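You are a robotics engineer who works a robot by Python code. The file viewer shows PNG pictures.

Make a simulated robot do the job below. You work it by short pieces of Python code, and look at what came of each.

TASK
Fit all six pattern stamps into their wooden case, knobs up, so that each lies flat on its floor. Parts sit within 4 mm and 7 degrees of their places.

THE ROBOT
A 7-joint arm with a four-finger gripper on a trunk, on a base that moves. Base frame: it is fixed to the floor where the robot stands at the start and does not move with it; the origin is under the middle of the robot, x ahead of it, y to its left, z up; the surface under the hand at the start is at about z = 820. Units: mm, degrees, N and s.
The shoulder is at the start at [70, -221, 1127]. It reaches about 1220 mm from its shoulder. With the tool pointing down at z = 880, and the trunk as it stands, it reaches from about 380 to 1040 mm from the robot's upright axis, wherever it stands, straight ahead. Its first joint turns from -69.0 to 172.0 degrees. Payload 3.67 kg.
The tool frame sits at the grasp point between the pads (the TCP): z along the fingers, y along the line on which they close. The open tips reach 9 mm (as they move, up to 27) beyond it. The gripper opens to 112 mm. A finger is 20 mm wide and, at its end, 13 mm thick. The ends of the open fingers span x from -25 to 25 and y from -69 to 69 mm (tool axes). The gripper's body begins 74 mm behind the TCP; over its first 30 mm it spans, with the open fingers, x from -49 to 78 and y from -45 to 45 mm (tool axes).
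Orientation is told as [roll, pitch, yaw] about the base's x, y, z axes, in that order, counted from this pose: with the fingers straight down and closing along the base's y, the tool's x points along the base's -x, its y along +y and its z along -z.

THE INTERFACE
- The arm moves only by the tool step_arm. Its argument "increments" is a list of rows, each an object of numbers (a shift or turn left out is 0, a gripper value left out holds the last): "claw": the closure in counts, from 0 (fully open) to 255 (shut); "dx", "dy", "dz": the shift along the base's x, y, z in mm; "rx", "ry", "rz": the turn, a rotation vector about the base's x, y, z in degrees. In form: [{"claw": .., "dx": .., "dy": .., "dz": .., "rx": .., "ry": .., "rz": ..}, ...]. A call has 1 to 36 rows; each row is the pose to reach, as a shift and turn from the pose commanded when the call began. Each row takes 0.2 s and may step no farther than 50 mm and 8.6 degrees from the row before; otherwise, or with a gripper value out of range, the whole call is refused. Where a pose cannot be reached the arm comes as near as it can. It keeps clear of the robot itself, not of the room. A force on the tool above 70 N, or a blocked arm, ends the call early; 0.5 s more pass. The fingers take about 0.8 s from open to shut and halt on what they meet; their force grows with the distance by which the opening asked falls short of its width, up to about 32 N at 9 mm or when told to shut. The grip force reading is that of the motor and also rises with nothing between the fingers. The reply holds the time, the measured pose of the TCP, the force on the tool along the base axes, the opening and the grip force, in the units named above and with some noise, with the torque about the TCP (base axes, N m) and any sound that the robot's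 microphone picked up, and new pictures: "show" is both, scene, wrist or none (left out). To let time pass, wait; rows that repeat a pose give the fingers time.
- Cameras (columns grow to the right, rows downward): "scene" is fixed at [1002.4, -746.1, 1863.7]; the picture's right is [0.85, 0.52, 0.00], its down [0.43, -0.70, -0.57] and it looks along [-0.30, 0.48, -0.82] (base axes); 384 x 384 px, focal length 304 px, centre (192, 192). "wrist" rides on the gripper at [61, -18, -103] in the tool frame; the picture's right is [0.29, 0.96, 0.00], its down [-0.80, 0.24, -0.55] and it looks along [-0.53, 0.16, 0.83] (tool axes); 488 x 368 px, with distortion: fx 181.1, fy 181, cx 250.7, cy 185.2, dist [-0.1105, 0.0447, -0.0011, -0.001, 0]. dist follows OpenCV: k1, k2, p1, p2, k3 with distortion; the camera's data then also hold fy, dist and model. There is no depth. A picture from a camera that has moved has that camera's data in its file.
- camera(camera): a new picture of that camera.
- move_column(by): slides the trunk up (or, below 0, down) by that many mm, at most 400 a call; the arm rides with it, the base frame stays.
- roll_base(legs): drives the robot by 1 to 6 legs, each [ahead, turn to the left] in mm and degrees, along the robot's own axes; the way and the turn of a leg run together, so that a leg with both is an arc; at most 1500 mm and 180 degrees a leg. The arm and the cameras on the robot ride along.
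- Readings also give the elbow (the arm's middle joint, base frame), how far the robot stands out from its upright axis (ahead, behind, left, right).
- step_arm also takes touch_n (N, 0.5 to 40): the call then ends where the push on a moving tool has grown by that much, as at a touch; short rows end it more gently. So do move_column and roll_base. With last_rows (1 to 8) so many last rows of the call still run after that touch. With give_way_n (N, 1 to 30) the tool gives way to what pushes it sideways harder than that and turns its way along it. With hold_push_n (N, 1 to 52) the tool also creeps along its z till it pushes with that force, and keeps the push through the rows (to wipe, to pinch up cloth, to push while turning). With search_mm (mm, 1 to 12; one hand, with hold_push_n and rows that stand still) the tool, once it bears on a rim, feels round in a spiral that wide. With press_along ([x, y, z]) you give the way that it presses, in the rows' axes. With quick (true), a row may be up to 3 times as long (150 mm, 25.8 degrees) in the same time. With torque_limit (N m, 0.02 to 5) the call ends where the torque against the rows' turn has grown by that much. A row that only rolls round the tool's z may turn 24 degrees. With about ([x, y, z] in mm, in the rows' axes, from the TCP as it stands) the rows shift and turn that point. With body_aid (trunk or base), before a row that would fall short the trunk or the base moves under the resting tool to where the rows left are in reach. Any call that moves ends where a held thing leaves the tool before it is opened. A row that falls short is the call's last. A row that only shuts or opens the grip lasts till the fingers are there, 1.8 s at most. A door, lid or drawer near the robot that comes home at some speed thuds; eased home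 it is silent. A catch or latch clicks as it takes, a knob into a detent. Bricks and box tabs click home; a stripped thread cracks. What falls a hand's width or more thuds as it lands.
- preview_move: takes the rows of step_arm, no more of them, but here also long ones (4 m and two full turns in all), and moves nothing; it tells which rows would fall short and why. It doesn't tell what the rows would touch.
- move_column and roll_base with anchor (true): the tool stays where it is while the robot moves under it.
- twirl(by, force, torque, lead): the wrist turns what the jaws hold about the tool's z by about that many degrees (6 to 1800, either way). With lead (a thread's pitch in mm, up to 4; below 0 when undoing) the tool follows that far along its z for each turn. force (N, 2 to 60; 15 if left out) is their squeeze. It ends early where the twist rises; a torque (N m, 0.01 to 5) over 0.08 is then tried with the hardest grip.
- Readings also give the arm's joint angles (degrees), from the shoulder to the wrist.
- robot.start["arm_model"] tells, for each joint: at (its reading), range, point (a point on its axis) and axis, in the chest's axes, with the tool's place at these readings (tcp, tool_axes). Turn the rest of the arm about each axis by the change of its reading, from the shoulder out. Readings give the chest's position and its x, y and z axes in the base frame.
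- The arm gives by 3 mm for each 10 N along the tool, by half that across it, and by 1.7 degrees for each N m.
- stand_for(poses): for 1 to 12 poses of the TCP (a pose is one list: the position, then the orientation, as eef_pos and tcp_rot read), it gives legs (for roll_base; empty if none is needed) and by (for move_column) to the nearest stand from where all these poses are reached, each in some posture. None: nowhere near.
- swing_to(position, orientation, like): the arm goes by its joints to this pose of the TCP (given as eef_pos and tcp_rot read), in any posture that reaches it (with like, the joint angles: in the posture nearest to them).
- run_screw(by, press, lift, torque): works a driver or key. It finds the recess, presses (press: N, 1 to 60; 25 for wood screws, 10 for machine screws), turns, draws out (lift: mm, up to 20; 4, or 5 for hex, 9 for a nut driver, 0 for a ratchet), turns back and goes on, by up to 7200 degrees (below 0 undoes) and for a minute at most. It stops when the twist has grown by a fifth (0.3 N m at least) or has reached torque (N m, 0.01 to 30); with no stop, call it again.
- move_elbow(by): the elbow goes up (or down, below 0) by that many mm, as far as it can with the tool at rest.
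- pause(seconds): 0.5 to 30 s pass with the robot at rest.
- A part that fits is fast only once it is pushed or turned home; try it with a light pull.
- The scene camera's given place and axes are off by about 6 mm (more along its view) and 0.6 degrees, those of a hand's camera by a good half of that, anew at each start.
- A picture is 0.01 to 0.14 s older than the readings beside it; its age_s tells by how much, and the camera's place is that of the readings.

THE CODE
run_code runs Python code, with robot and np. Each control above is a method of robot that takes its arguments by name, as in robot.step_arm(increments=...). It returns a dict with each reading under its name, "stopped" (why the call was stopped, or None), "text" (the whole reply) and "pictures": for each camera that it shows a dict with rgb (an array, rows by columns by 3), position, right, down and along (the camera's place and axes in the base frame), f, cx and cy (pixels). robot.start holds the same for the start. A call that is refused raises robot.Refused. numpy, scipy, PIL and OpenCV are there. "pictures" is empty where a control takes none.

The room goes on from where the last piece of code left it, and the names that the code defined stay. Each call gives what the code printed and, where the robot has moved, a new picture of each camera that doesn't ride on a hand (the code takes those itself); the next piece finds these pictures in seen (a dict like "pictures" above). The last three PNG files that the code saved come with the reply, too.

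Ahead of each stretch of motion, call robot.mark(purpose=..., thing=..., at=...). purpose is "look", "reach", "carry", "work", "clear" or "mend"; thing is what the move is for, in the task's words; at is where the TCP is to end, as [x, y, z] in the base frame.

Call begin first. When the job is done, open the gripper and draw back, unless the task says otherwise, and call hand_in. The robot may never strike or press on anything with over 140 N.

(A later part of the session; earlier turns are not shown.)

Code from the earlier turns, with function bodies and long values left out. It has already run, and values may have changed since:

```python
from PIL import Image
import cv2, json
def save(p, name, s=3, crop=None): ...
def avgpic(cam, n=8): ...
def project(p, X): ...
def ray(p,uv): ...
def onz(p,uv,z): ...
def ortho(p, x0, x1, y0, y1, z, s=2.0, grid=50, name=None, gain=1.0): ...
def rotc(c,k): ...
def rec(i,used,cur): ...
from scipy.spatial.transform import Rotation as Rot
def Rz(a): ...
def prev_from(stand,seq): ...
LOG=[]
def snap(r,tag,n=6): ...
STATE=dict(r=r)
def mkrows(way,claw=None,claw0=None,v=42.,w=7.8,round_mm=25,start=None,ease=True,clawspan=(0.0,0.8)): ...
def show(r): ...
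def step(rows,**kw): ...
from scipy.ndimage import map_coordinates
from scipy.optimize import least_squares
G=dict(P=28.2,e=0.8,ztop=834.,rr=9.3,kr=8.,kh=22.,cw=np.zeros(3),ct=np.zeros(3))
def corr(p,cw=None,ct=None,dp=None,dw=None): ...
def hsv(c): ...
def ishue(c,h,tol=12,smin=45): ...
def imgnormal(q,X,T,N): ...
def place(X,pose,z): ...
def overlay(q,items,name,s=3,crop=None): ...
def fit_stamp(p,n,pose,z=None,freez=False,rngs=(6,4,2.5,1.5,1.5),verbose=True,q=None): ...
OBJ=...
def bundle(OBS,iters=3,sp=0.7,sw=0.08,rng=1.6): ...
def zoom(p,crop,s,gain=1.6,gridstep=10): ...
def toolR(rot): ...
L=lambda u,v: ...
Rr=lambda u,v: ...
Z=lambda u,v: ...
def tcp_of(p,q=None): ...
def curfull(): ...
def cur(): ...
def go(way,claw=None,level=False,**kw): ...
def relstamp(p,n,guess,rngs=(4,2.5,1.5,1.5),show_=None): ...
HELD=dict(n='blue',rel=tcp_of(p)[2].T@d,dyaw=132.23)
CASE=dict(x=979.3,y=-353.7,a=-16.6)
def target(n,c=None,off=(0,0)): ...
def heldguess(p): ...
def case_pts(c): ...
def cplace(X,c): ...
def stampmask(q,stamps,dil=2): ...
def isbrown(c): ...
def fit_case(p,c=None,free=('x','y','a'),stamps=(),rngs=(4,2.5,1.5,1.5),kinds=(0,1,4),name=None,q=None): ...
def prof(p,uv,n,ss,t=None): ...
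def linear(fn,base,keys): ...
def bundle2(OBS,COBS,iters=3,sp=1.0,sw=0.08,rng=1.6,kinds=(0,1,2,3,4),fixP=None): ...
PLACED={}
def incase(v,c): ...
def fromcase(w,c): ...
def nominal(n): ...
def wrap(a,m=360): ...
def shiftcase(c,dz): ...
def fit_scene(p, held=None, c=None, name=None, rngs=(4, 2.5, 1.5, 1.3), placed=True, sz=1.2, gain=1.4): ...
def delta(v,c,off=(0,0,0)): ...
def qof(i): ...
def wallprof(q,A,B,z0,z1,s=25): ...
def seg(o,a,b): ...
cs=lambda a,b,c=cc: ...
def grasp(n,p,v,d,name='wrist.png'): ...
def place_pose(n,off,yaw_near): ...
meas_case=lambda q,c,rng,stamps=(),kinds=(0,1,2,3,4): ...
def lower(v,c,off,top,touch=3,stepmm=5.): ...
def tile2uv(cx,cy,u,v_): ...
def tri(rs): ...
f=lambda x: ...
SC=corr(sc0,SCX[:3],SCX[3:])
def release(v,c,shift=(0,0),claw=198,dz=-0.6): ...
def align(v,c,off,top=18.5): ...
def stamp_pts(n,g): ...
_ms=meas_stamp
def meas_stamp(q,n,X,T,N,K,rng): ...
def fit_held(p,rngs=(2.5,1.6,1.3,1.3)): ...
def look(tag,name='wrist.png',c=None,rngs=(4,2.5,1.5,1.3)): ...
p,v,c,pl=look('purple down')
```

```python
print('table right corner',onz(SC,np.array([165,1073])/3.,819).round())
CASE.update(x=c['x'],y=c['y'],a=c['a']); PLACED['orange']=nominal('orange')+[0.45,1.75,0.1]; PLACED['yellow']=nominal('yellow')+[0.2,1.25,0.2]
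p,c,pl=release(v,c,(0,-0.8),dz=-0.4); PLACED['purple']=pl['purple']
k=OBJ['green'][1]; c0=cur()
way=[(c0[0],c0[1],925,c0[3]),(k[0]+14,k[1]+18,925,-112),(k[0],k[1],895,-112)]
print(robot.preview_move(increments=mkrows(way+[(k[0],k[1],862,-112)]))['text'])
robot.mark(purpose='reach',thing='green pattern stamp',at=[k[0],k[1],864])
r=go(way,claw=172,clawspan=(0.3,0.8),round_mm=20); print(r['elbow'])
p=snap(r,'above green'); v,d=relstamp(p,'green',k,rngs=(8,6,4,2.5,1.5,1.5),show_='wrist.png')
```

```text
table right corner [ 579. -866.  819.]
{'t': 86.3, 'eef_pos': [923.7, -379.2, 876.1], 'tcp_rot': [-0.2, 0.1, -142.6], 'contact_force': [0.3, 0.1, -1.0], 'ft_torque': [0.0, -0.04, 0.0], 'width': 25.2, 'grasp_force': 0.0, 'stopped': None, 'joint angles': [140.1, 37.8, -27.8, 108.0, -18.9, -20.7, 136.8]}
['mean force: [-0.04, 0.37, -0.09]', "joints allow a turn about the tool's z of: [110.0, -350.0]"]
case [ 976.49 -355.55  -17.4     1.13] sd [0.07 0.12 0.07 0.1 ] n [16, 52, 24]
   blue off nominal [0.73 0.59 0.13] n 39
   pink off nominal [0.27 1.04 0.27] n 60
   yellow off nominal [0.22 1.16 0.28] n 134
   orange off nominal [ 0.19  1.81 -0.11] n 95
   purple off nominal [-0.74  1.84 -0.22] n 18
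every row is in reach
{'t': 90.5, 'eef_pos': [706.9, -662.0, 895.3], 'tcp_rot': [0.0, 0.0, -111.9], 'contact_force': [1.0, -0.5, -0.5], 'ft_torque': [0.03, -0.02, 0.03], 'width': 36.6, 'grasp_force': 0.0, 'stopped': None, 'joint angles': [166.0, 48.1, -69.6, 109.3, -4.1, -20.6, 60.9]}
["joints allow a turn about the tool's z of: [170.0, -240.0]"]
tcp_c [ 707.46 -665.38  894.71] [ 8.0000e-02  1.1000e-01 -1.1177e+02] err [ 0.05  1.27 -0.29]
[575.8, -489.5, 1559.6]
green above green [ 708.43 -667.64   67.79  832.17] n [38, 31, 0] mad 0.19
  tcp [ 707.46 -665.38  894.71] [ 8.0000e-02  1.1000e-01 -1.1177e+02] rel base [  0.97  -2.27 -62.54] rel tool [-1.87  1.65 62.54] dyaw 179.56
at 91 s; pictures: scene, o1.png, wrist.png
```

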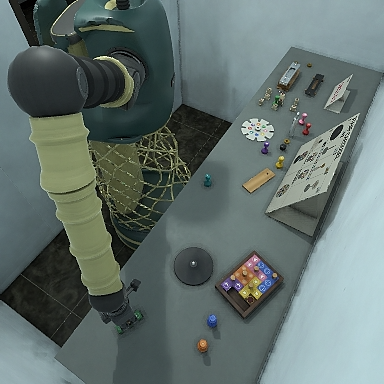

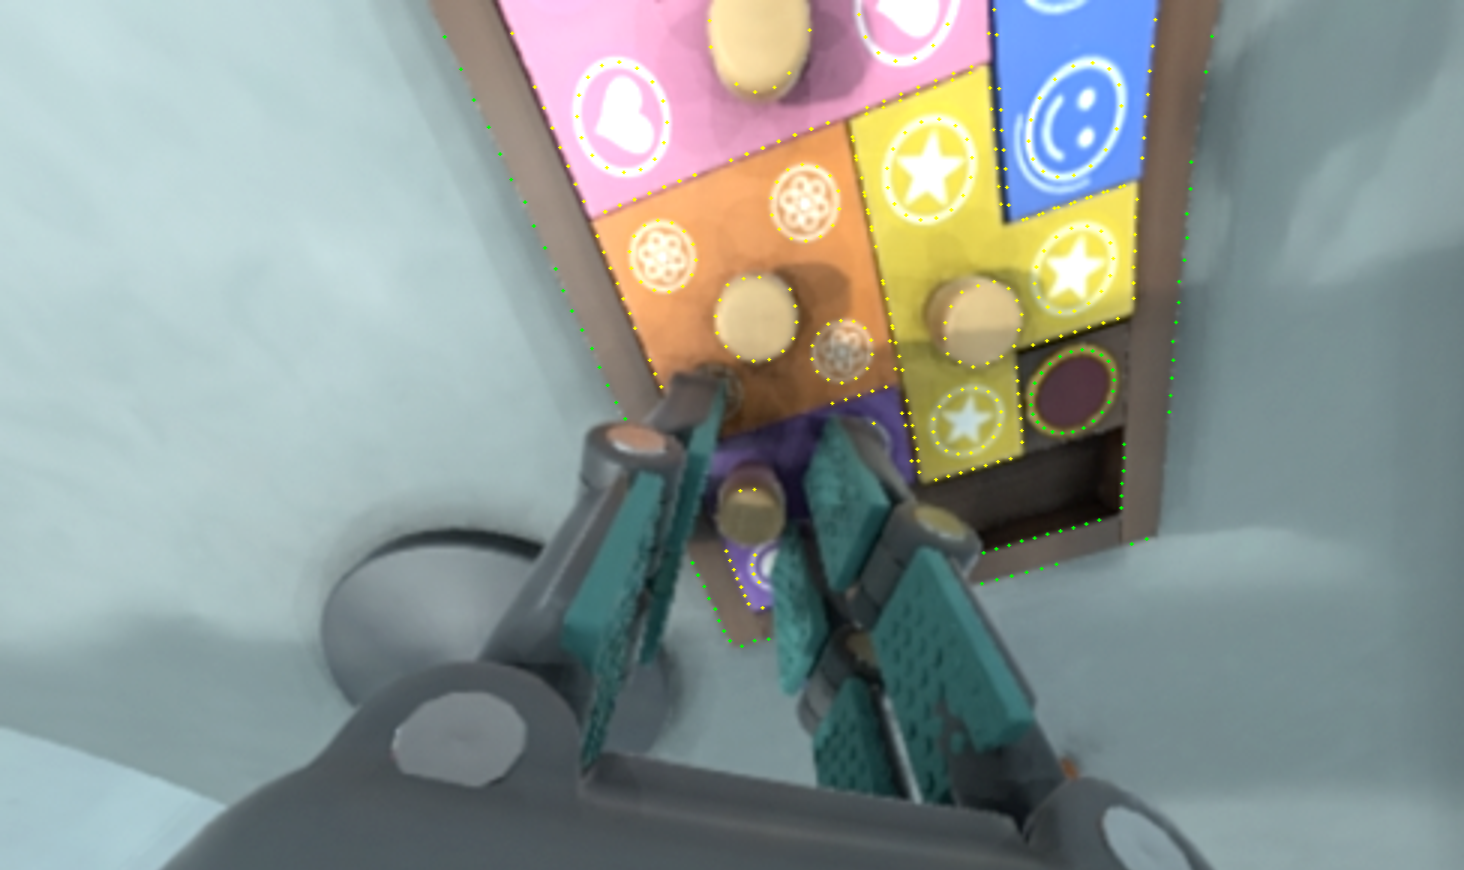

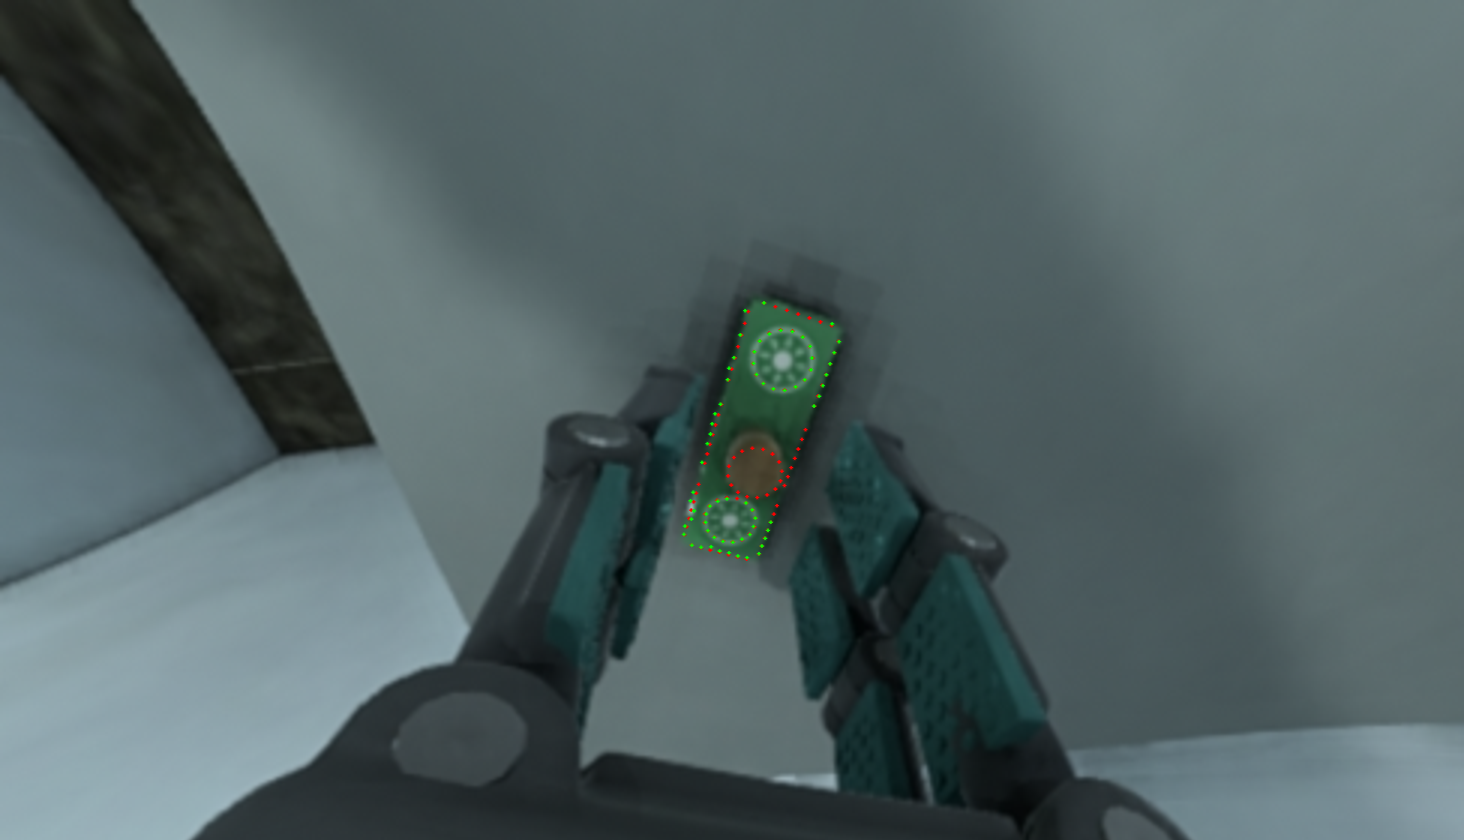

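```python
p,v,d=grasp('green',p,v,d); fit_held(p)
def caseview(pp,c,i0,i1,j0,j1,s=14,z=None,gain=2.2):
    q=corr(pp); I=np.arange(i0,i1,1/s)+.5/s; J=np.arange(j0,j1,1/s)+.5/s; JJ,II=np.meshgrid(J,I)
    X=cplace(np.stack([II,JJ,np.full_like(II,c['zr'] if z is None else z)],-1),c); uv=project(q,X).astype(np.float32)
    im=cv2.remap(q['rgb'],uv[...,0]-.5,uv[...,1]-.5,cv2.INTER_CUBIC); im=(255*np.clip(im/255*gain,0,1)**.8).astype(np.uint8)
    for j in (-84.5,-56,-28):
        x=int((j-j0)*s)
        for y in range(0,im.shape[0],30): cv2.line(im,(x,y),(x,y+6),(0,255,255),1)
    return im
ims=[]
for tag in ('yellow released','purple released','orange half in'):
    pp=[x for x in LOG if x['tag']==tag][-1]; keep=dict(PLACED)
    for n in list(PLACED):
        if (tag.startswith('yellow') and n in('orange','purple')) or (tag.startswith('orange') and n in ('orange','purple')): PLACED.pop(n)
    cc,_=fit_scene(pp,pp.get('held'),c={**CASE,'x':975.3,'y':-353.5},rngs=(6,4,2.5,1.5,1.3)); PLACED.update(keep)
    ims.append(caseview(pp,cc,15,62,-92,-22,s=9))
Image.fromarray(np.vstack(ims)).save('o1.png')
```

```text
{'t': 93.3, 'eef_pos': [707.2, -665.6, 863.8], 'tcp_rot': [0.0, 0.0, -112.0], 'contact_force': [1.2, -0.5, 0.2], 'ft_torque': [0.02, 0.0, 0.04], 'width': 11.2, 'grasp_force': 28.4, 'stopped': None, 'joint angles': [161.8, 50.4, -67.8, 108.1, 1.9, -18.6, 55.9]}
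['mean force: [-0.26, 0.11, 0.3]', "joints allow a turn about the tool's z of: [170.0, -240.0]"]
green grip green [ 708.75 -665.99   67.3   837.45] n [13, 8, 0] mad 0.22
  tcp [ 709.24 -667.88  863.69] [-2.0000e-02  0.0000e+00 -1.1201e+02] rel base [ -0.49   1.88 -26.24] rel tool [ 1.56 -1.15 26.24] dyaw 179.31
held green [-1.2000e-01 -1.8000e-01  2.7440e+01  1.8052e+02] n 19 tcp [ 709.24 -667.88  863.69] [-2.0000e-02  0.0000e+00 -1.1201e+02]
case [ 974.14 -352.93  -17.19    1.39] sd [0.07 0.06 0.05 0.11] n [32, 47, 24]
   blue off nominal [0.58 1.2  0.25] n 84
   pink off nominal [0.27 0.94 0.73] n 58
   yellow off nominal [-0.02  1.38  0.24] n 52
case [ 976.49 -355.57  -17.39    1.1 ] sd [0.07 0.12 0.07 0.1 ] n [16, 52, 24]
   blue off nominal [0.74 0.6  0.13] n 39
   pink off nominal [0.27 1.06 0.26] n 60
   yellow off nominal [0.22 1.17 0.27] n 134
   orange off nominal [ 0.19  1.84 -0.12] n 95
   purple off nominal [-0.73  2.07 -0.31] n 18
case [ 9.7562e+02 -3.5192e+02 -1.7220e+01  9.4000e-01] sd [0.07 0.05 0.05 0.1 ] n [47, 87, 24]
   blue off nominal [1.03 0.92 0.13] n 73
   pink off nominal [0.65 1.13 0.45] n 10
   yellow off nominal [0.27 1.5  0.13] n 92
   HELD orange off nominal [ 0.45 -1.91 -0.02] top over rim 8.16
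at 93 s; pictures: scene, wrist.png, o1.png
```

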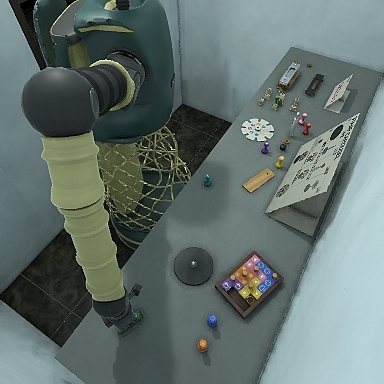

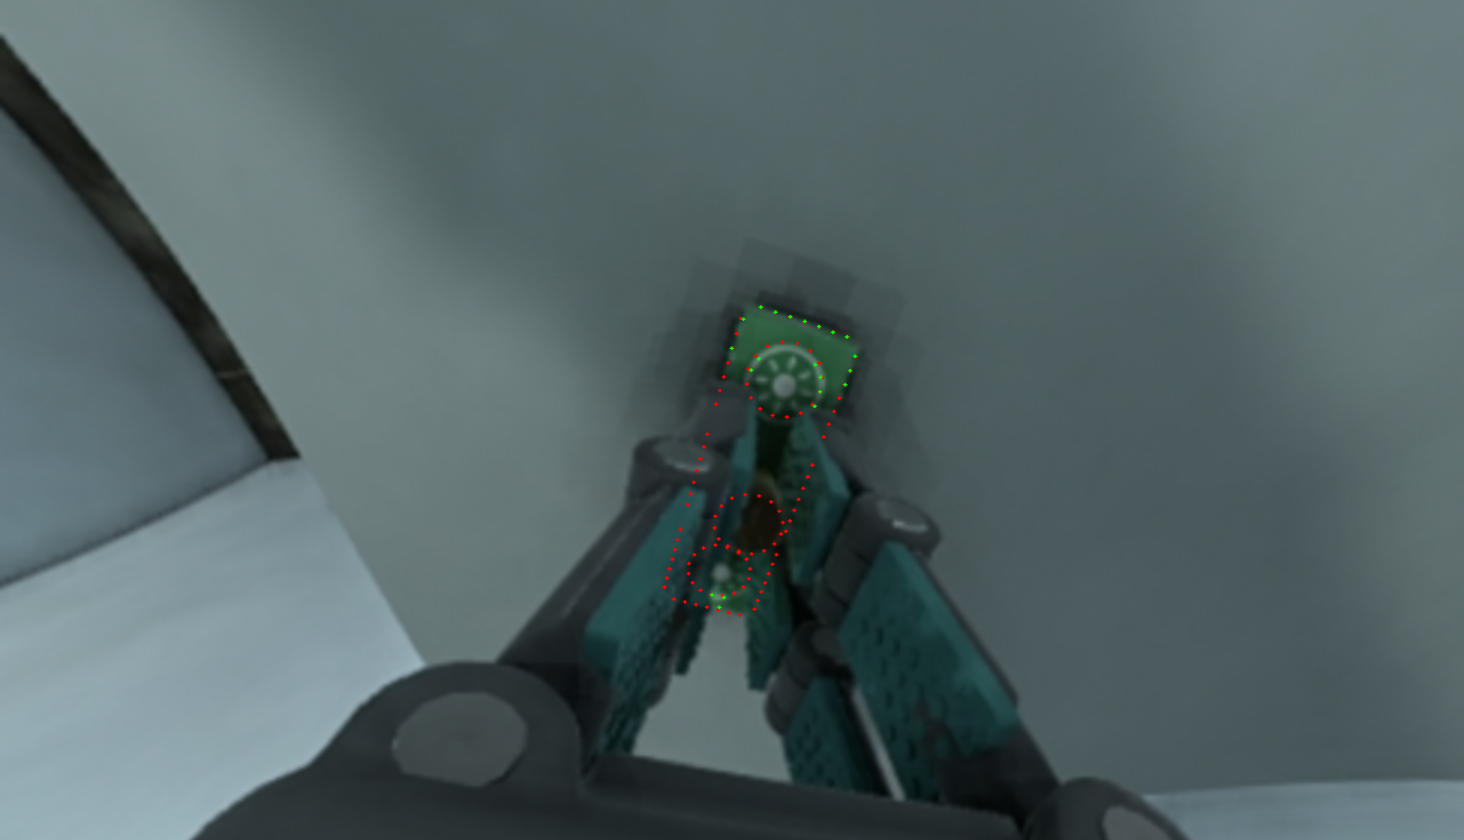

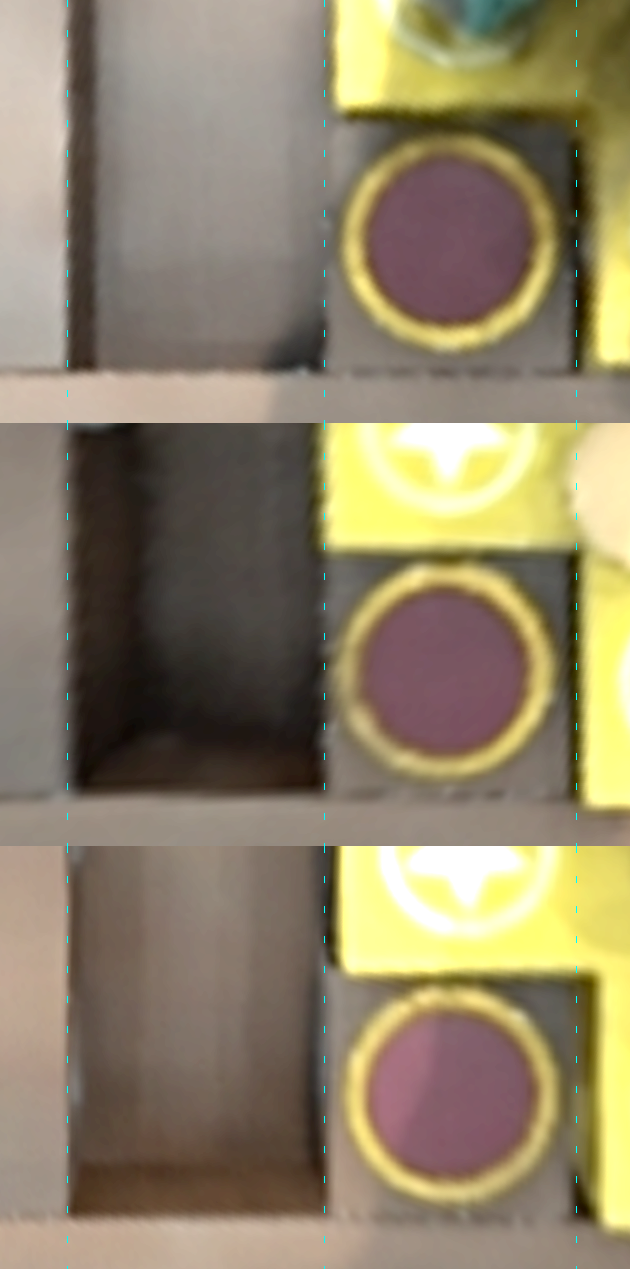

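```python
def bright(p,g):
    q=dict(p); q['rgb']=np.clip(p['rgb'].astype(float)*g,0,255).astype(np.uint8); return q
pb=bright(avgpic('wrist',16),1.7)
HELD.update(rel=np.array([-0.28,-0.2,31.5]),dyaw=179.5)
v=fit_held(pb,rngs=(1.5,1.3,1.2,1.2)); v=fit_held(pb,rngs=(1.2,1.2))
X,T,N,K=stamp_pts('green',G); q=corr(pb); R=Rz(v[2]); m,nn,ok=meas_stamp(q,'green',place(X,v,v[3]),T@R.T,N@R.T,K,1.2)
overlay(pb,[(project(q,place(X,v,v[3])),(255,0,0)),(m[ok],(255,255,0))],'o1.png',9,crop=(200,90,310,215))
```

```text
held green [-4.6000e-01 -1.6000e-01  3.0150e+01  1.7952e+02] n 20 tcp [ 709.24 -667.88  863.69] [-2.0000e-02  0.0000e+00 -1.1201e+02]
held green [-3.8000e-01 -1.1000e-01  2.9520e+01  1.7987e+02] n 22 tcp [ 709.24 -667.88  863.69] [-2.0000e-02  0.0000e+00 -1.1201e+02]
at 93 s; pictures: o1.png
```

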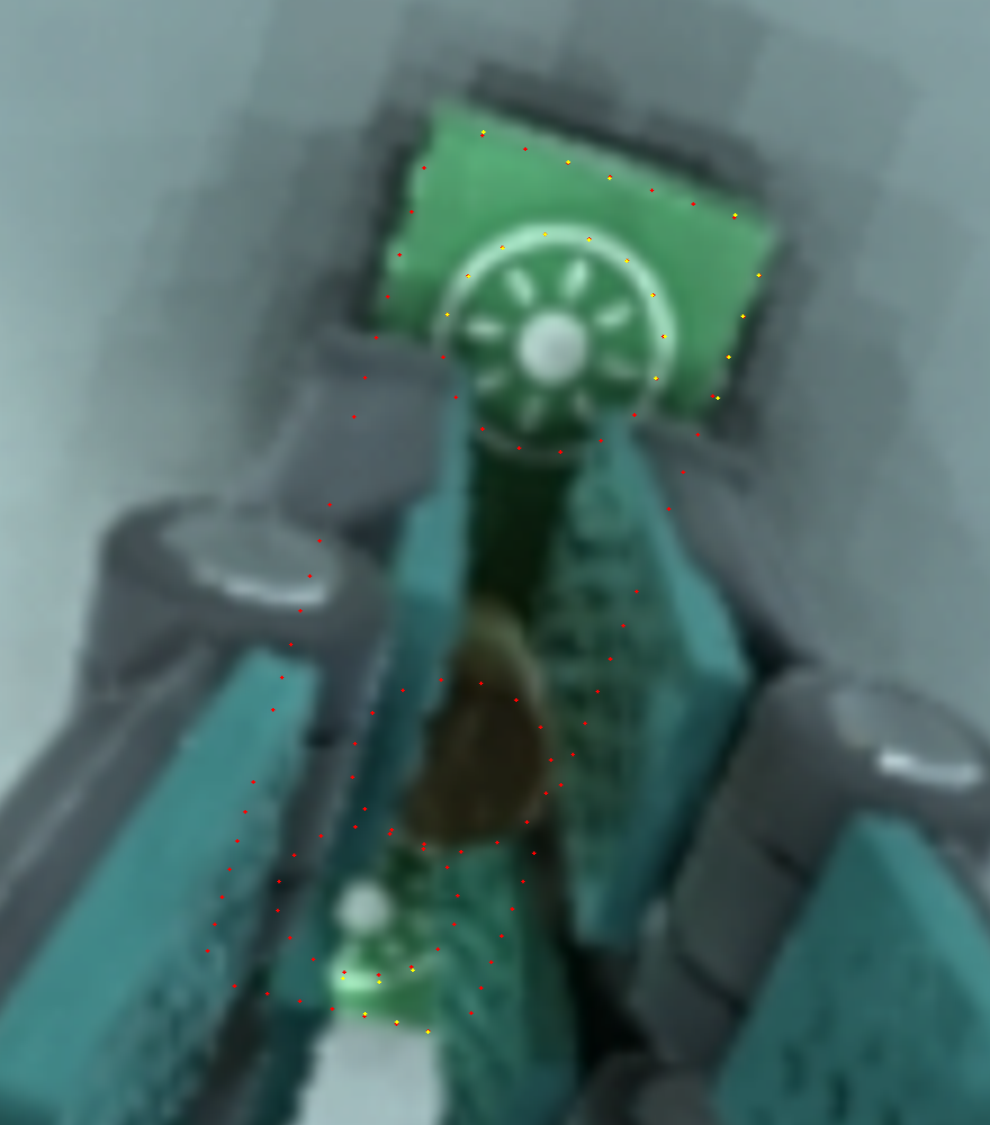

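```python
def dot(p,uv0,rad=4.2):
    im=p['rgb'].astype(float)[...,0]; uv=np.array(uv0,float)
    for _ in range(8):
        a=np.arange(-rad,rad+.01,.2); U,V=np.meshgrid(a,a); m=U*U+V*V<=rad*rad
        val=map_coordinates(im,[uv[1]+V-.5,uv[0]+U-.5],order=3); lo=np.percentile(val[m],10); hi=np.percentile(val[m],80)
        w=np.clip((val-lo)/(hi-lo)-.35,0,.35)*m; uv=uv+np.array([(w*U).sum(),(w*V).sum()])/w.sum()
    return uv
def green_dots(p,init):
    q=corr(p); t,e,Rt=tcp_of(p); Rl=Rt@np.diag([-1.,1,-1]); D=[dot(p,init[0],4.8),dot(p,init[1],3.8)]
    def f(x):
        W=t+Rt@x[:3]+np.array([[28.,0,0],[-28.,0,0]])@(Rl@Rz(x[3])).T
        return np.r_[((project(q,W)-np.array(D))/.15).ravel(),(x[:2]-[-.28,-.2])/.25,(x[2]-31.3)/1.5]
    so=least_squares(f,[-.3,-.2,31,180]); print('dots',np.round(D,2).tolist(),so.x.round(2),so.fun.round(1)); return so.x,D
x,DOTS=green_dots(pb,[(200+552/9,90+346/9),(200+362/9,90+909/9)])
HELD.update(rel=x[:3],dyaw=x[3])
```

```text
dots [[261.32, 128.31], [240.48, 191.03]] [-4.000e-02 -4.100e-01  2.812e+01  1.799e+02] [-0.2  1.1  0.4 -0.9  1.  -0.8 -2.1]
at 93 s; pictures: none, as the robot has not moved
```

```python
ph=[x for x in LOG if x['tag']=='above green'][-1]; phb=bright(ph,1.6); qh=corr(phb)
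Dh=[dot(phb,(783/3,360/3),3.8),dot(phb,(730/3,520/3),3.2)]; print(Dh)
for z in (830,832.3,835):
    A=onz(qh,np.array(Dh),z); B=onz(corr(pb),np.array(DOTS),z)
    print(z,'hover',A.mean(0)[:2].round(2),np.linalg.norm(A[0]-A[1]).round(2),np.degrees(np.arctan2(*(A[0]-A[1])[1::-1])).round(2),'| grip',B.mean(0)[:2].round(2),np.linalg.norm(B[0]-B[1]).round(2),np.degrees(np.arctan2(*(B[0]-B[1])[1::-1])).round(2))
a=ortho(qh,670,750,-720,-615,832.3,7,grid=10); b=ortho(corr(pb),670,750,-720,-615,832.3,7,grid=10)
Image.fromarray(np.hstack([a,b])).save('o1.png')
```

```text
[array([260.85005447, 120.22633003]), array([243.30815432, 173.56262268])]
830 hover [ 708.35 -668.57] 56.86 67.87 | grip [ 708.55 -670.5 ] 58.74 67.9
832.3 hover [ 708.41 -667.65] 56.06 67.87 | grip [ 708.66 -669.37] 57.72 67.9
835 hover [ 708.48 -666.57] 55.12 67.87 | grip [ 708.79 -668.05] 56.53 67.9
at 93 s; pictures: o1.png
```

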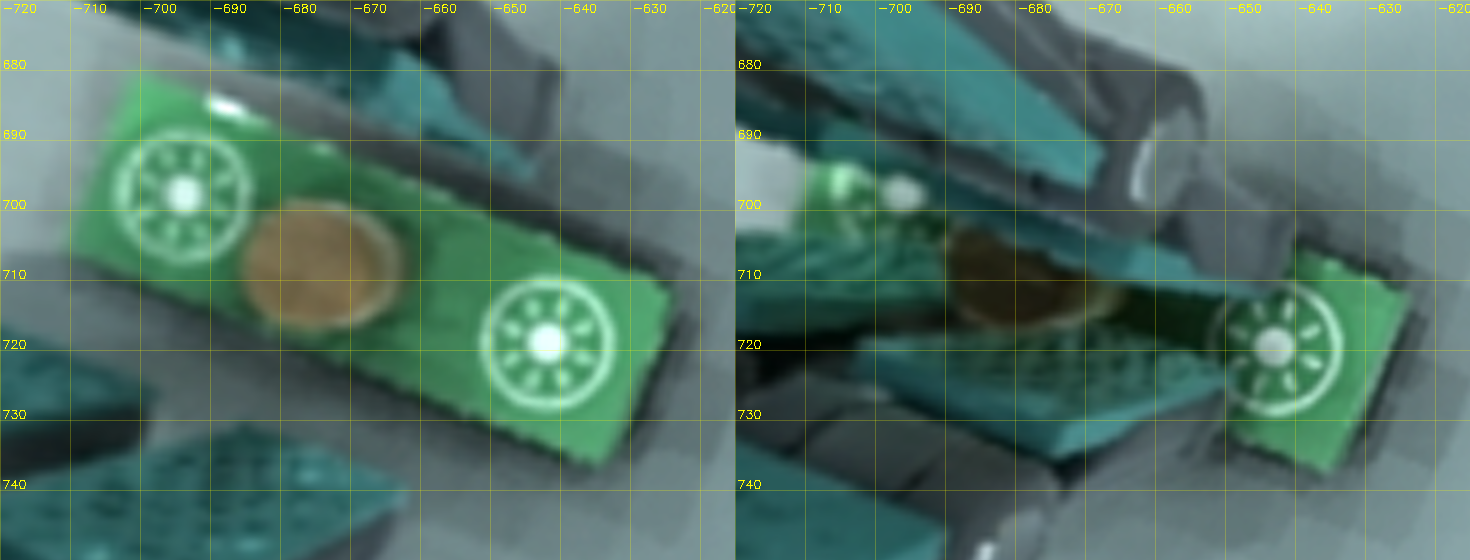

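```python
CASE.update(x=976.3,y=-353.5,a=-17.25); HELD.update(rel=np.array([-0.2,-0.3,28.0]),dyaw=179.9)
xy,yaw=place_pose('green',(-0.3,0,0),-17); print(xy,yaw); c0=cur()
way=[(c0[0],c0[1],922,c0[3]),(860,-490,935,-55),(xy[0]-6,xy[1]-3,925,yaw),(xy[0],xy[1],915,yaw),(xy[0],xy[1],894,yaw)]
print(robot.preview_move(increments=mkrows(way,round_mm=18))['text'])
robot.mark(purpose='carry',thing='green pattern stamp',at=[xy[0],xy[1],872])
r=go(way,round_mm=18)
p=snap(r,'green over case',12); pb=bright(p,1.4)
x,DOTS=green_dots(pb,DOTS)
Image.fromarray(zoom(p,(170,60,350,230),7,gain=1.5)).save('o1.png')
```

```text
[ 968.52321807 -424.06838001] -17.150000000000006
every row is in reach
{'t': 97.7, 'eef_pos': [965.5, -423.0, 894.0], 'tcp_rot': [0.3, -0.1, -17.1], 'contact_force': [-0.1, 0.6, -0.1], 'ft_torque': [-0.05, 0.0, 0.0], 'width': 11.2, 'grasp_force': 27.7, 'stopped': None, 'joint angles': [141.7, 41.8, -27.5, 100.2, -21.8, -28.0, 10.5]}
["joints allow a turn about the tool's z of: [230.0, -210.0]"]
tcp_c [ 966.75 -422.78  895.17] [  0.27   0.02 -17.1 ] err [-1.78  1.29  1.17]
dots [[261.42, 128.43], [240.12, 190.98]] [-9.000e-02 -5.000e-01  2.814e+01  1.795e+02] [-0.1  1.   0.5 -0.9  0.7 -1.2 -2.1]
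at 98 s; pictures: scene, o1.png
```

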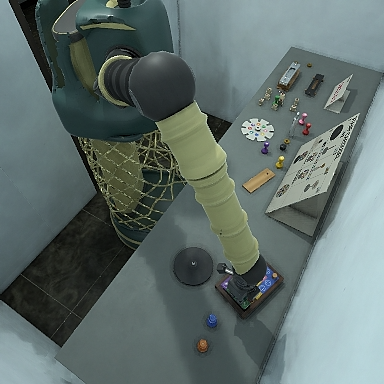

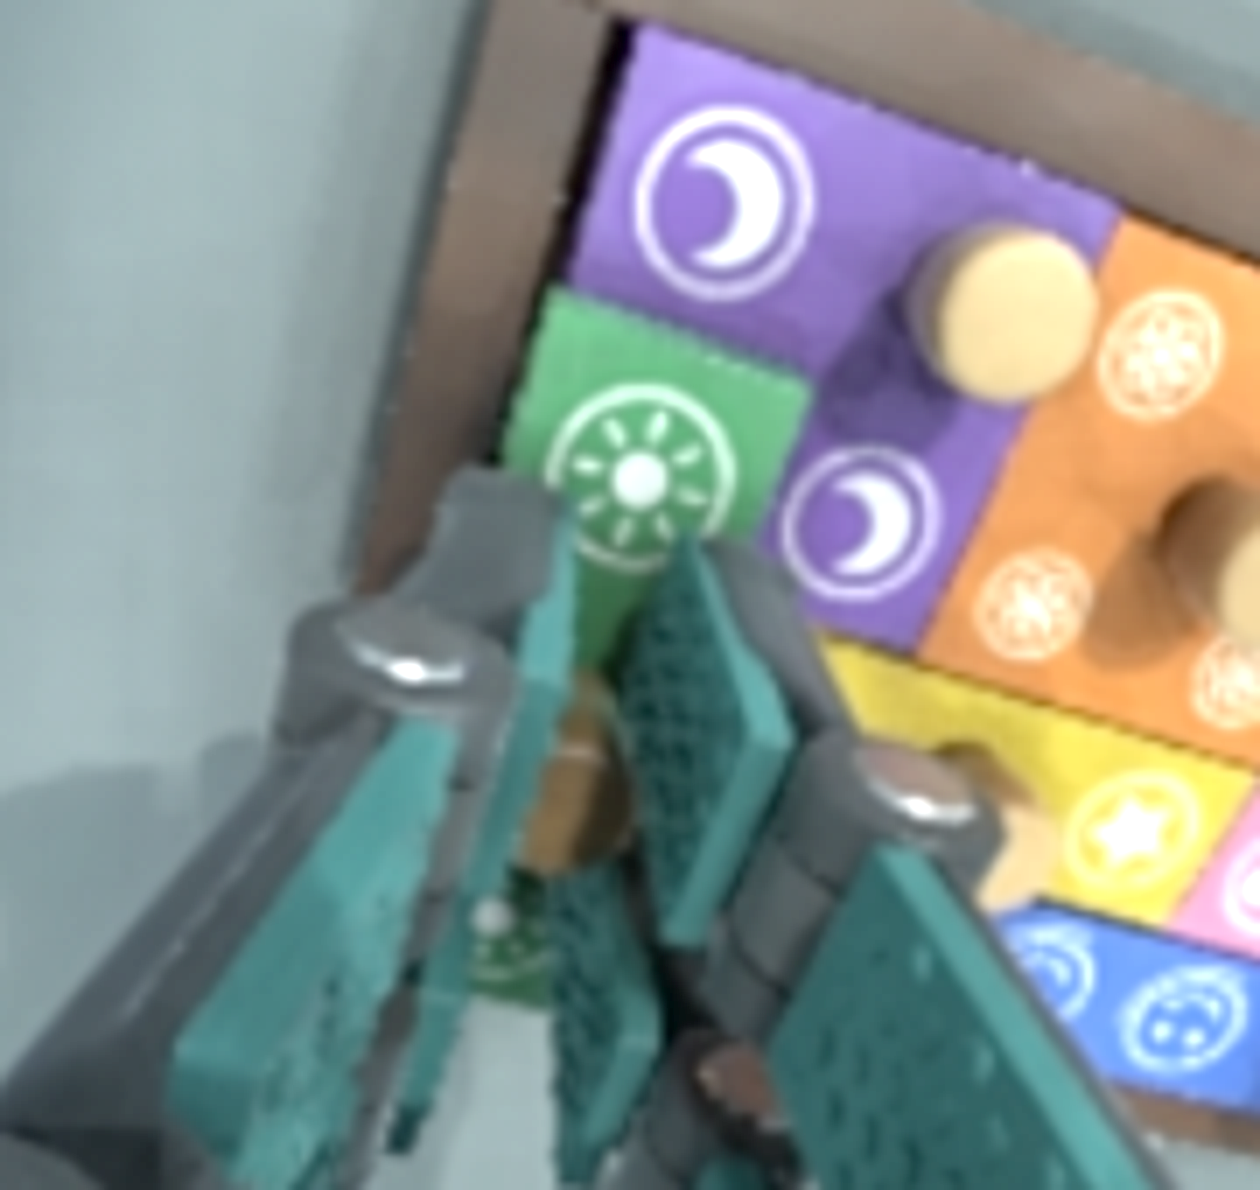

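```python
def fit_green(p,x0,tilt=True,gain=1.4,name=None):
    global DOTS
    pb=bright(p,gain); q=corr(pb); t,e,Rt=tcp_of(p); Rl=Rt@np.diag([-1.,1,-1]); X,T,N,K=stamp_pts('green',G)
    DOTS=[dot(p,DOTS[0],4.8),dot(p,DOTS[1],3.8)]; x=np.array(x0,float)
    RR=lambda x: Rl@Rz(x[3])@Rot.from_euler('xy',x[4:6],degrees=True).as_matrix()
    W=lambda x,X: t+Rt@x[:3]+X@RR(x).T
    for rng in (1.6,1.3,1.2):
        m,nn,ok=_ms(q,'green',W(x,X),T@RR(x).T,N@RR(x).T,K,rng); ok&=(X[:,0]<-20)|(X[:,0]>34)&(np.abs(X[:,1]-3)<6); ok&=K<2
        def f(x):
            e_=((project(q,W(x,X[ok]))-m[ok])*nn[ok]).sum(1)/.3
            kn=Rt.T@(W(x,np.array([[0,0,14.]]))[0]-t)
            return np.r_[np.sign(e_)*np.sqrt(np.log1p(e_*e_))*.8,((project(q,W(x,np.array([[28.,0,0],[-28.,0,0]])))-np.array(DOTS))/.15).ravel(),(kn[:2]-[-.28,-.2])/.25,x[4:6]/(1.5 if tilt else .01)]
        so=least_squares(f,x); x=so.x
    print('green',x.round(2),'sd',np.sqrt(np.diag(np.linalg.inv(so.jac.T@so.jac))).round(2),'n',ok.sum(),'cost',round(so.cost,1))
    if name: overlay(pb,[(project(q,W(x,X)),(255,0,0)),(m[ok],(255,255,0))],name,9,crop=(200,90,310,215))
    P_=t+Rt@x[:3]; return x,np.r_[P_[:2],e[2]+x[3],P_[2]]
xg,v=fit_green(p,[-.1,-.4,28,179.6,0,0],tilt=False)
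xg2,v2=fit_green(p,xg,tilt=True,name='o1.png')
c,pl=fit_scene(p,('green',v,14.),name='wrist.png',rngs=(6,4,2.5,1.5,1.3))
print(incase(v2,c)-nominal('green'))
```

```text
green [-8.000e-02 -5.000e-01  2.802e+01  1.795e+02  0.000e+00  0.000e+00] sd [0.13 0.09 0.33 0.17 0.01 0.01] n 5 cost 3.1
green [ -0.39  -0.4   28.96 179.34   0.62   1.09] sd [0.37 0.16 1.07 0.23 0.96 1.13] n 6 cost 2.7
case [ 977.39 -353.    -17.3     1.42] sd [0.06 0.1  0.06 0.11] n [6, 85, 0]
   blue off nominal [ 0.68  1.11 -0.1 ] n 113
   pink off nominal [ 0.25  1.35 -0.01] n 126
   yellow off nominal [0.24 1.39 0.13] n 52
   orange off nominal [0.17 1.87 0.08] n 116
   purple off nominal [-0.8   2.35  0.11] n 81
   HELD green off nominal [-3.34 -0.16 -0.29] top over rim 24.61
[-3.02412335e+00 -5.23125384e-02  1.79547753e+02]
at 98 s; pictures: o1.png, wrist.png
```

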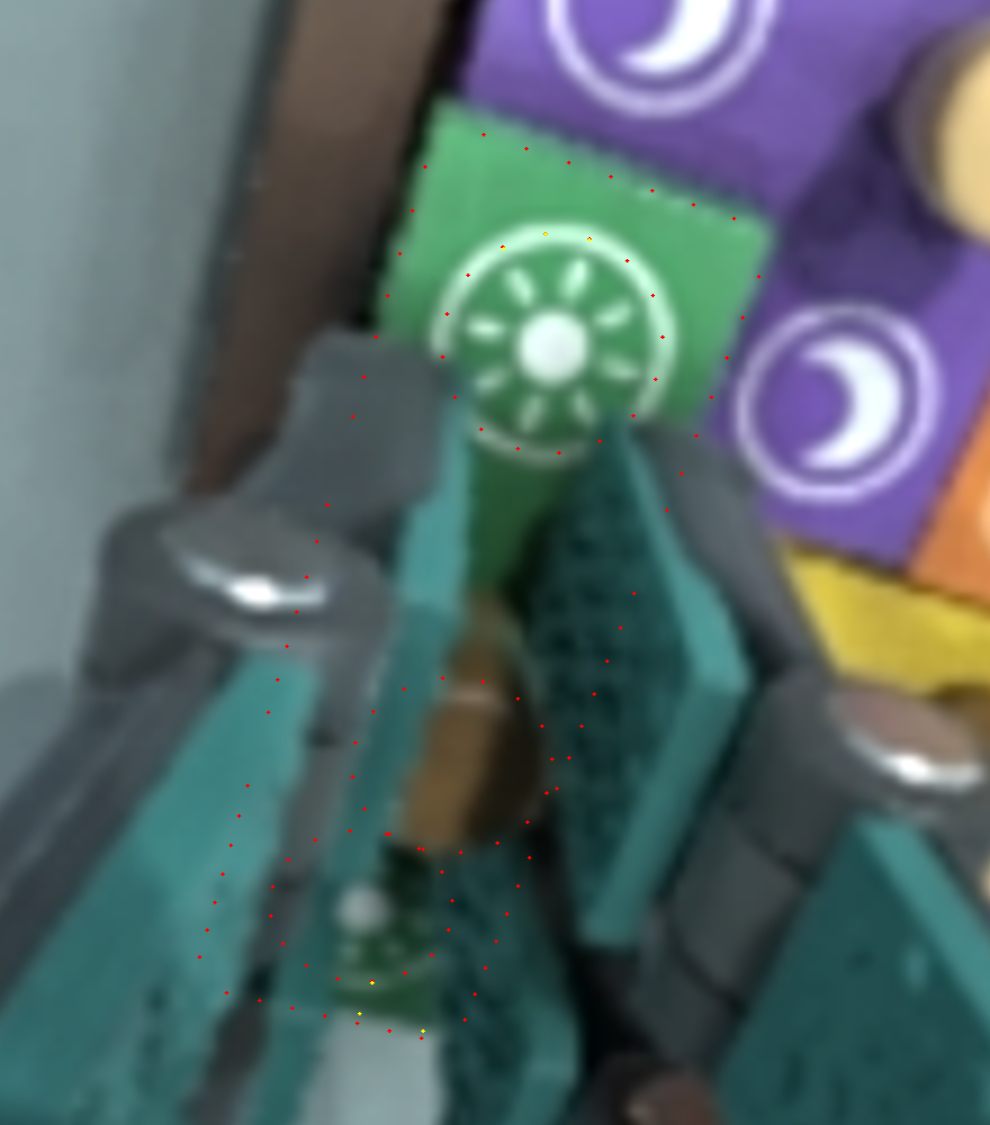

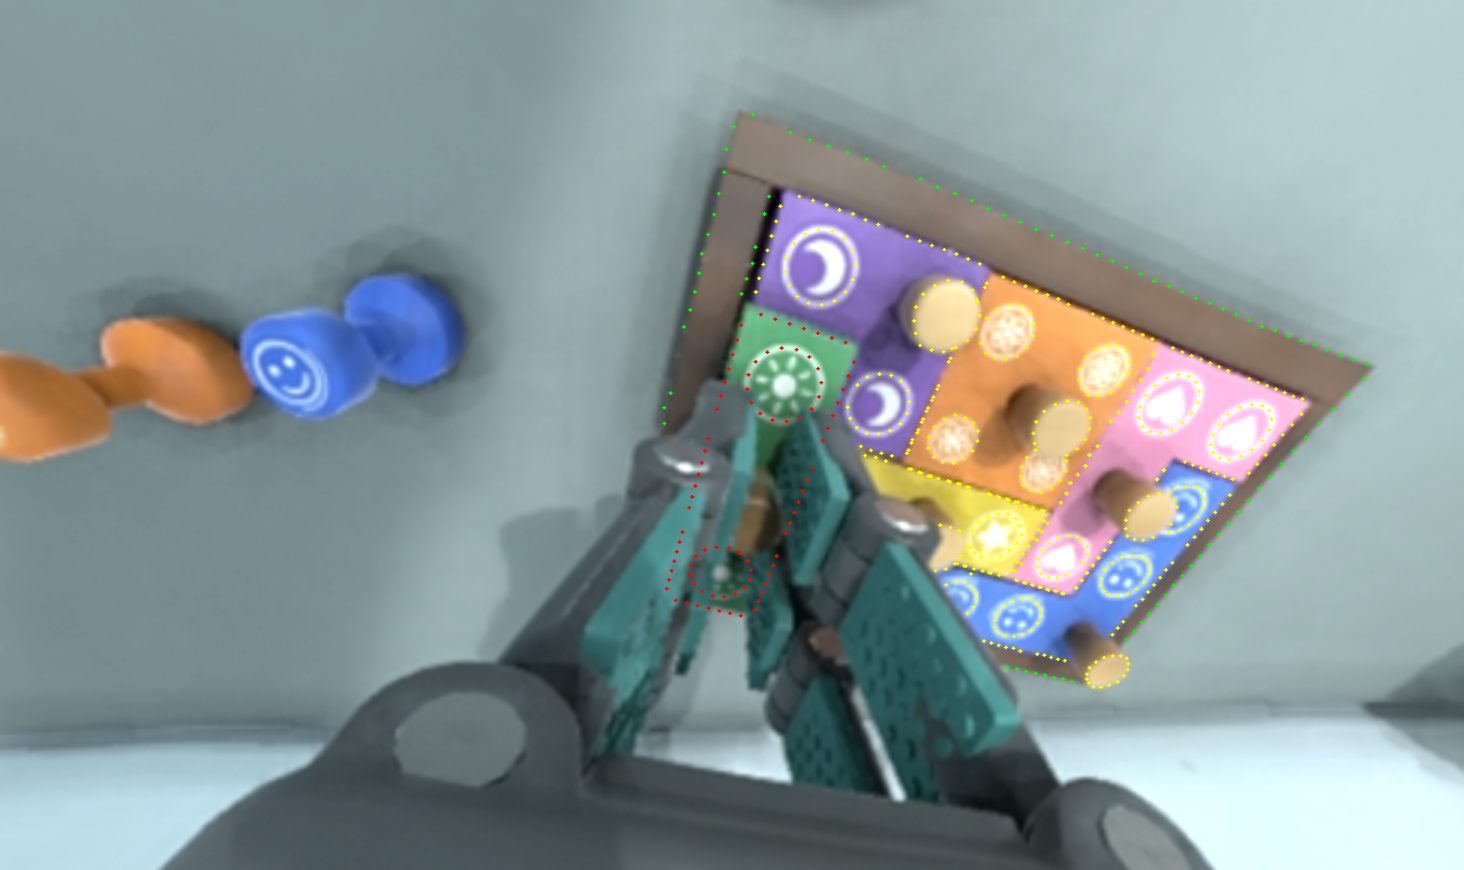

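```python
def fit_green(p,x0,tilt=True,gain=1.3,name=None):
    global DOTS
    pb=bright(p,gain); q=corr(pb); t,e,Rt=tcp_of(p); Rl=Rt@np.diag([-1.,1,-1]); X,T,N,K=stamp_pts('green',G)
    DOTS=[dot(p,DOTS[0],4.8),dot(p,DOTS[1],3.8)]; x=np.array(x0,float)
    RR=lambda x: Rl@Rz(x[3])@Rot.from_euler('xy',x[4:6],degrees=True).as_matrix()
    W=lambda x,X: t+Rt@x[:3]+X@RR(x).T
    for rng in (1.6,1.3,1.2):
        m,nn,ok=_ms(q,'green',W(x,X),T@RR(x).T,N@RR(x).T,K,rng); ok&=((X[:,0]>24)&(X[:,0]<41))|((X[:,0]<-34)&(np.abs(X[:,1]+3)<6)); ok&=K<2
        def f(x):
            e_=((project(q,W(x,X[ok]))-m[ok])*nn[ok]).sum(1)/.3
            kn=Rt.T@(W(x,np.array([[0,0,14.]]))[0]-t)
            return np.r_[np.sign(e_)*np.sqrt(np.log1p(e_*e_))*.8,((project(q,W(x,np.array([[28.,0,0],[-28.,0,0]])))-np.array(DOTS))/.15).ravel(),(kn[:2]-[-.28,-.2])/.25,x[4:6]/(1.5 if tilt else .01)]
        so=least_squares(f,x); x=so.x
    print('green',x.round(2),'sd',np.sqrt(np.diag(np.linalg.inv(so.jac.T@so.jac))).round(2),'n',ok.sum(),'cost',round(so.cost,1))
    if name: overlay(pb,[(project(q,W(x,X)),(255,0,0)),(m[ok],(255,255,0))],name,9,crop=(200,90,310,215))
    P_=t+Rt@x[:3]; return x,np.r_[P_[:2],e[2]+x[3],P_[2]]
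xg,v=fit_green(p,xg,tilt=False); xg2,v2=fit_green(p,xg,tilt=True)
CASE.update(x=c['x'],y=c['y'],a=c['a']); PLACED.update(pl); HELD.update(rel=xg[:3],dyaw=xg[3])
def lookg(tag):
    global xg
    p=snap(STATE['r'],tag,10); xg,v=fit_green(p,xg,tilt=False); c,pl=fit_scene(p,('green',v,14.),name='wrist.png'); CASE.update(x=c['x'],y=c['y'],a=c['a']); p['held']=('green',v,14.); return p,v,c,pl
r=align(v,c,(-0.35,0.0,0),19)
p,v,c,pl=lookg('green aligned')
```

```text
green [-1.0000e-01 -5.3000e-01  2.8050e+01  1.7959e+02  0.0000e+00  0.0000e+00] sd [0.12 0.08 0.31 0.15 0.01 0.01] n 20 cost 5.4
green [ -0.29  -0.46  28.61 179.42   0.73   0.8 ] sd [0.21 0.11 0.6  0.17 0.91 0.65] n 20 cost 4.0
move [ 2.89 -0.71  0.21] -5.57
{'t': 98.5, 'eef_pos': [968.5, -423.2, 888.8], 'tcp_rot': [0.3, -0.1, -17.2], 'contact_force': [-0.2, 0.2, -0.3], 'ft_torque': [0.01, 0.01, -0.03], 'width': 11.2, 'grasp_force': 28.2, 'stopped': None, 'joint angles': [141.1, 42.5, -26.8, 99.5, -22.7, -28.1, 11.3]}
["joints allow a turn about the tool's z of: [230.0, -210.0]"]
green [-9.0000e-02 -5.1000e-01  2.8040e+01  1.7959e+02  0.0000e+00  0.0000e+00] sd [0.12 0.08 0.31 0.14 0.01 0.01] n 20 cost 4.7
case [ 9.7757e+02 -3.5259e+02 -1.7230e+01  2.5000e-01] sd [0.06 0.09 0.05 0.11] n [7, 88, 0]
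   blue off nominal [0.71 1.34 0.11] n 117
   pink off nominal [ 0.26  1.48 -0.13] n 128
   yellow off nominal [0.35 1.62 0.12] n 60
   orange off nominal [ 0.1   2.16 -0.07] n 116
   purple off nominal [-0.85  2.5   0.15] n 82
   HELD green off nominal [-0.14 -0.03 -0.3 ] top over rim 18.97
at 99 s; pictures: scene, wrist.png
```

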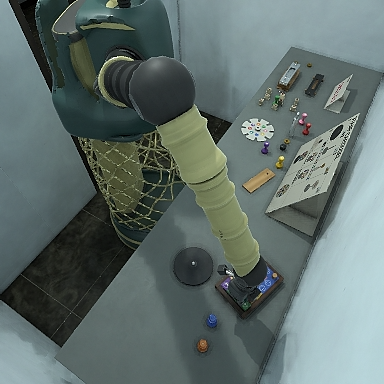

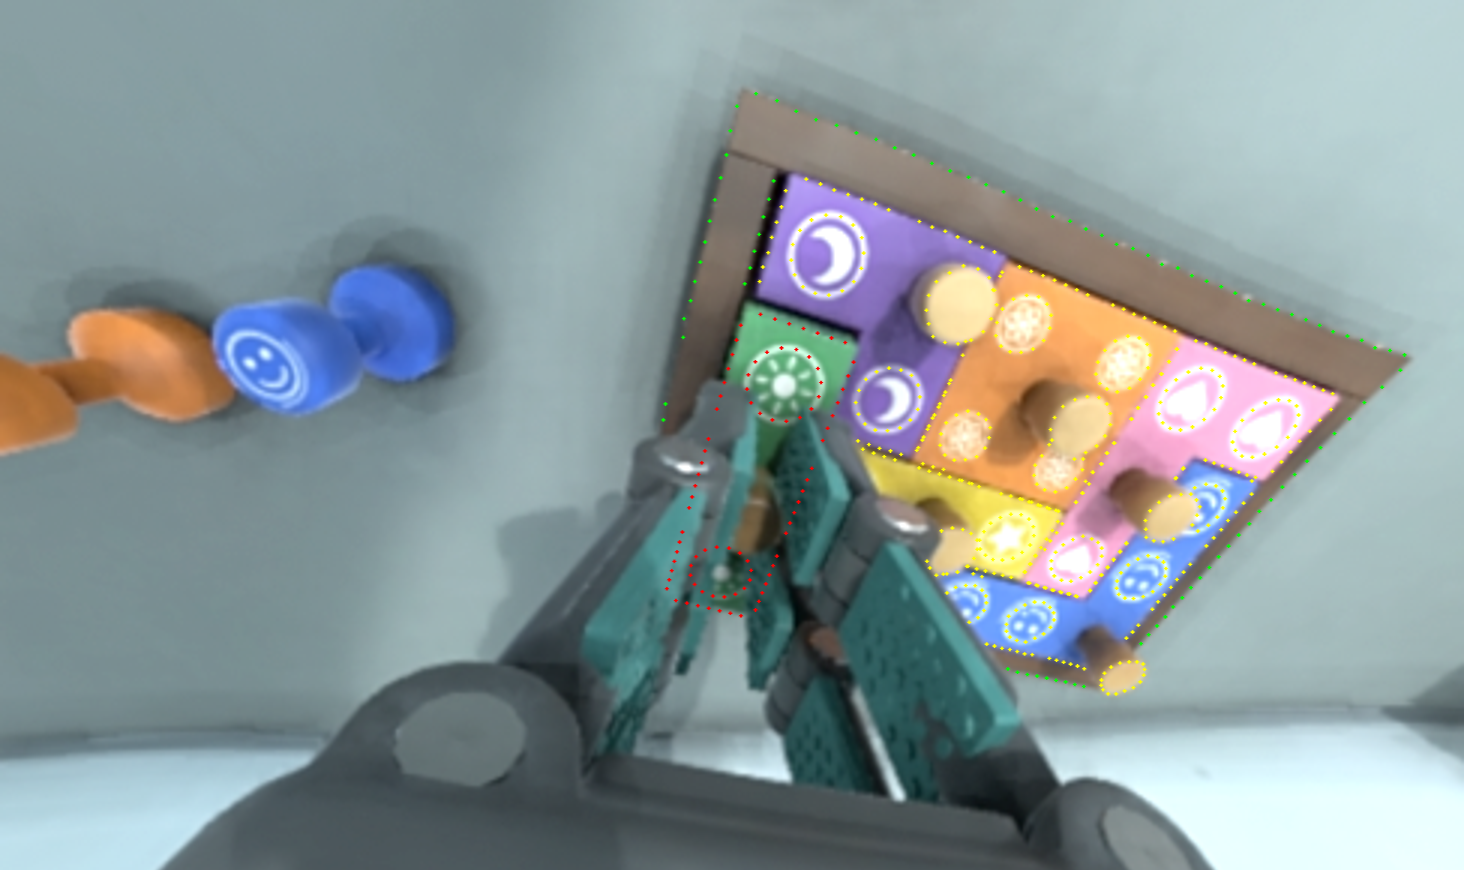

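```python
r=lower(v,c,(-0.3,0.05,-0.1),8,stepmm=3.5)
p,v,c,pl=lookg('green half in')
```

```text
move [-0.13  0.13  0.2 ] -10.97
{'t': 99.9, 'eef_pos': [969.9, -423.3, 876.8], 'tcp_rot': [-0.2, 0.4, -16.8], 'contact_force': [-0.6, -0.1, 0.0], 'ft_torque': [-0.01, -0.01, -0.01], 'width': 11.2, 'grasp_force': 27.8, 'stopped': None, 'joint angles': [139.5, 42.7, -26.0, 98.9, -22.8, -27.9, 11.1]}
["joints allow a turn about the tool's z of: [230.0, -210.0]"]
green [-9.0000e-02 -5.0000e-01  2.8060e+01  1.7955e+02  0.0000e+00  0.0000e+00] sd [0.12 0.08 0.29 0.14 0.01 0.01] n 20 cost 3.5
case [ 9.7792e+02 -3.5234e+02 -1.7400e+01  2.3000e-01] sd [0.06 0.08 0.05 0.09] n [7, 87, 0]
   blue off nominal [0.69 1.31 0.02] n 116
   pink off nominal [ 0.21  1.55 -0.06] n 127
   yellow off nominal [0.3  1.67 0.08] n 59
   orange off nominal [0.14 2.14 0.01] n 119
   purple off nominal [-0.68  2.49  0.15] n 83
   HELD green off nominal [0.28 0.37 0.22] top over rim 7.88
at 100 s; pictures: scene, wrist.png
```

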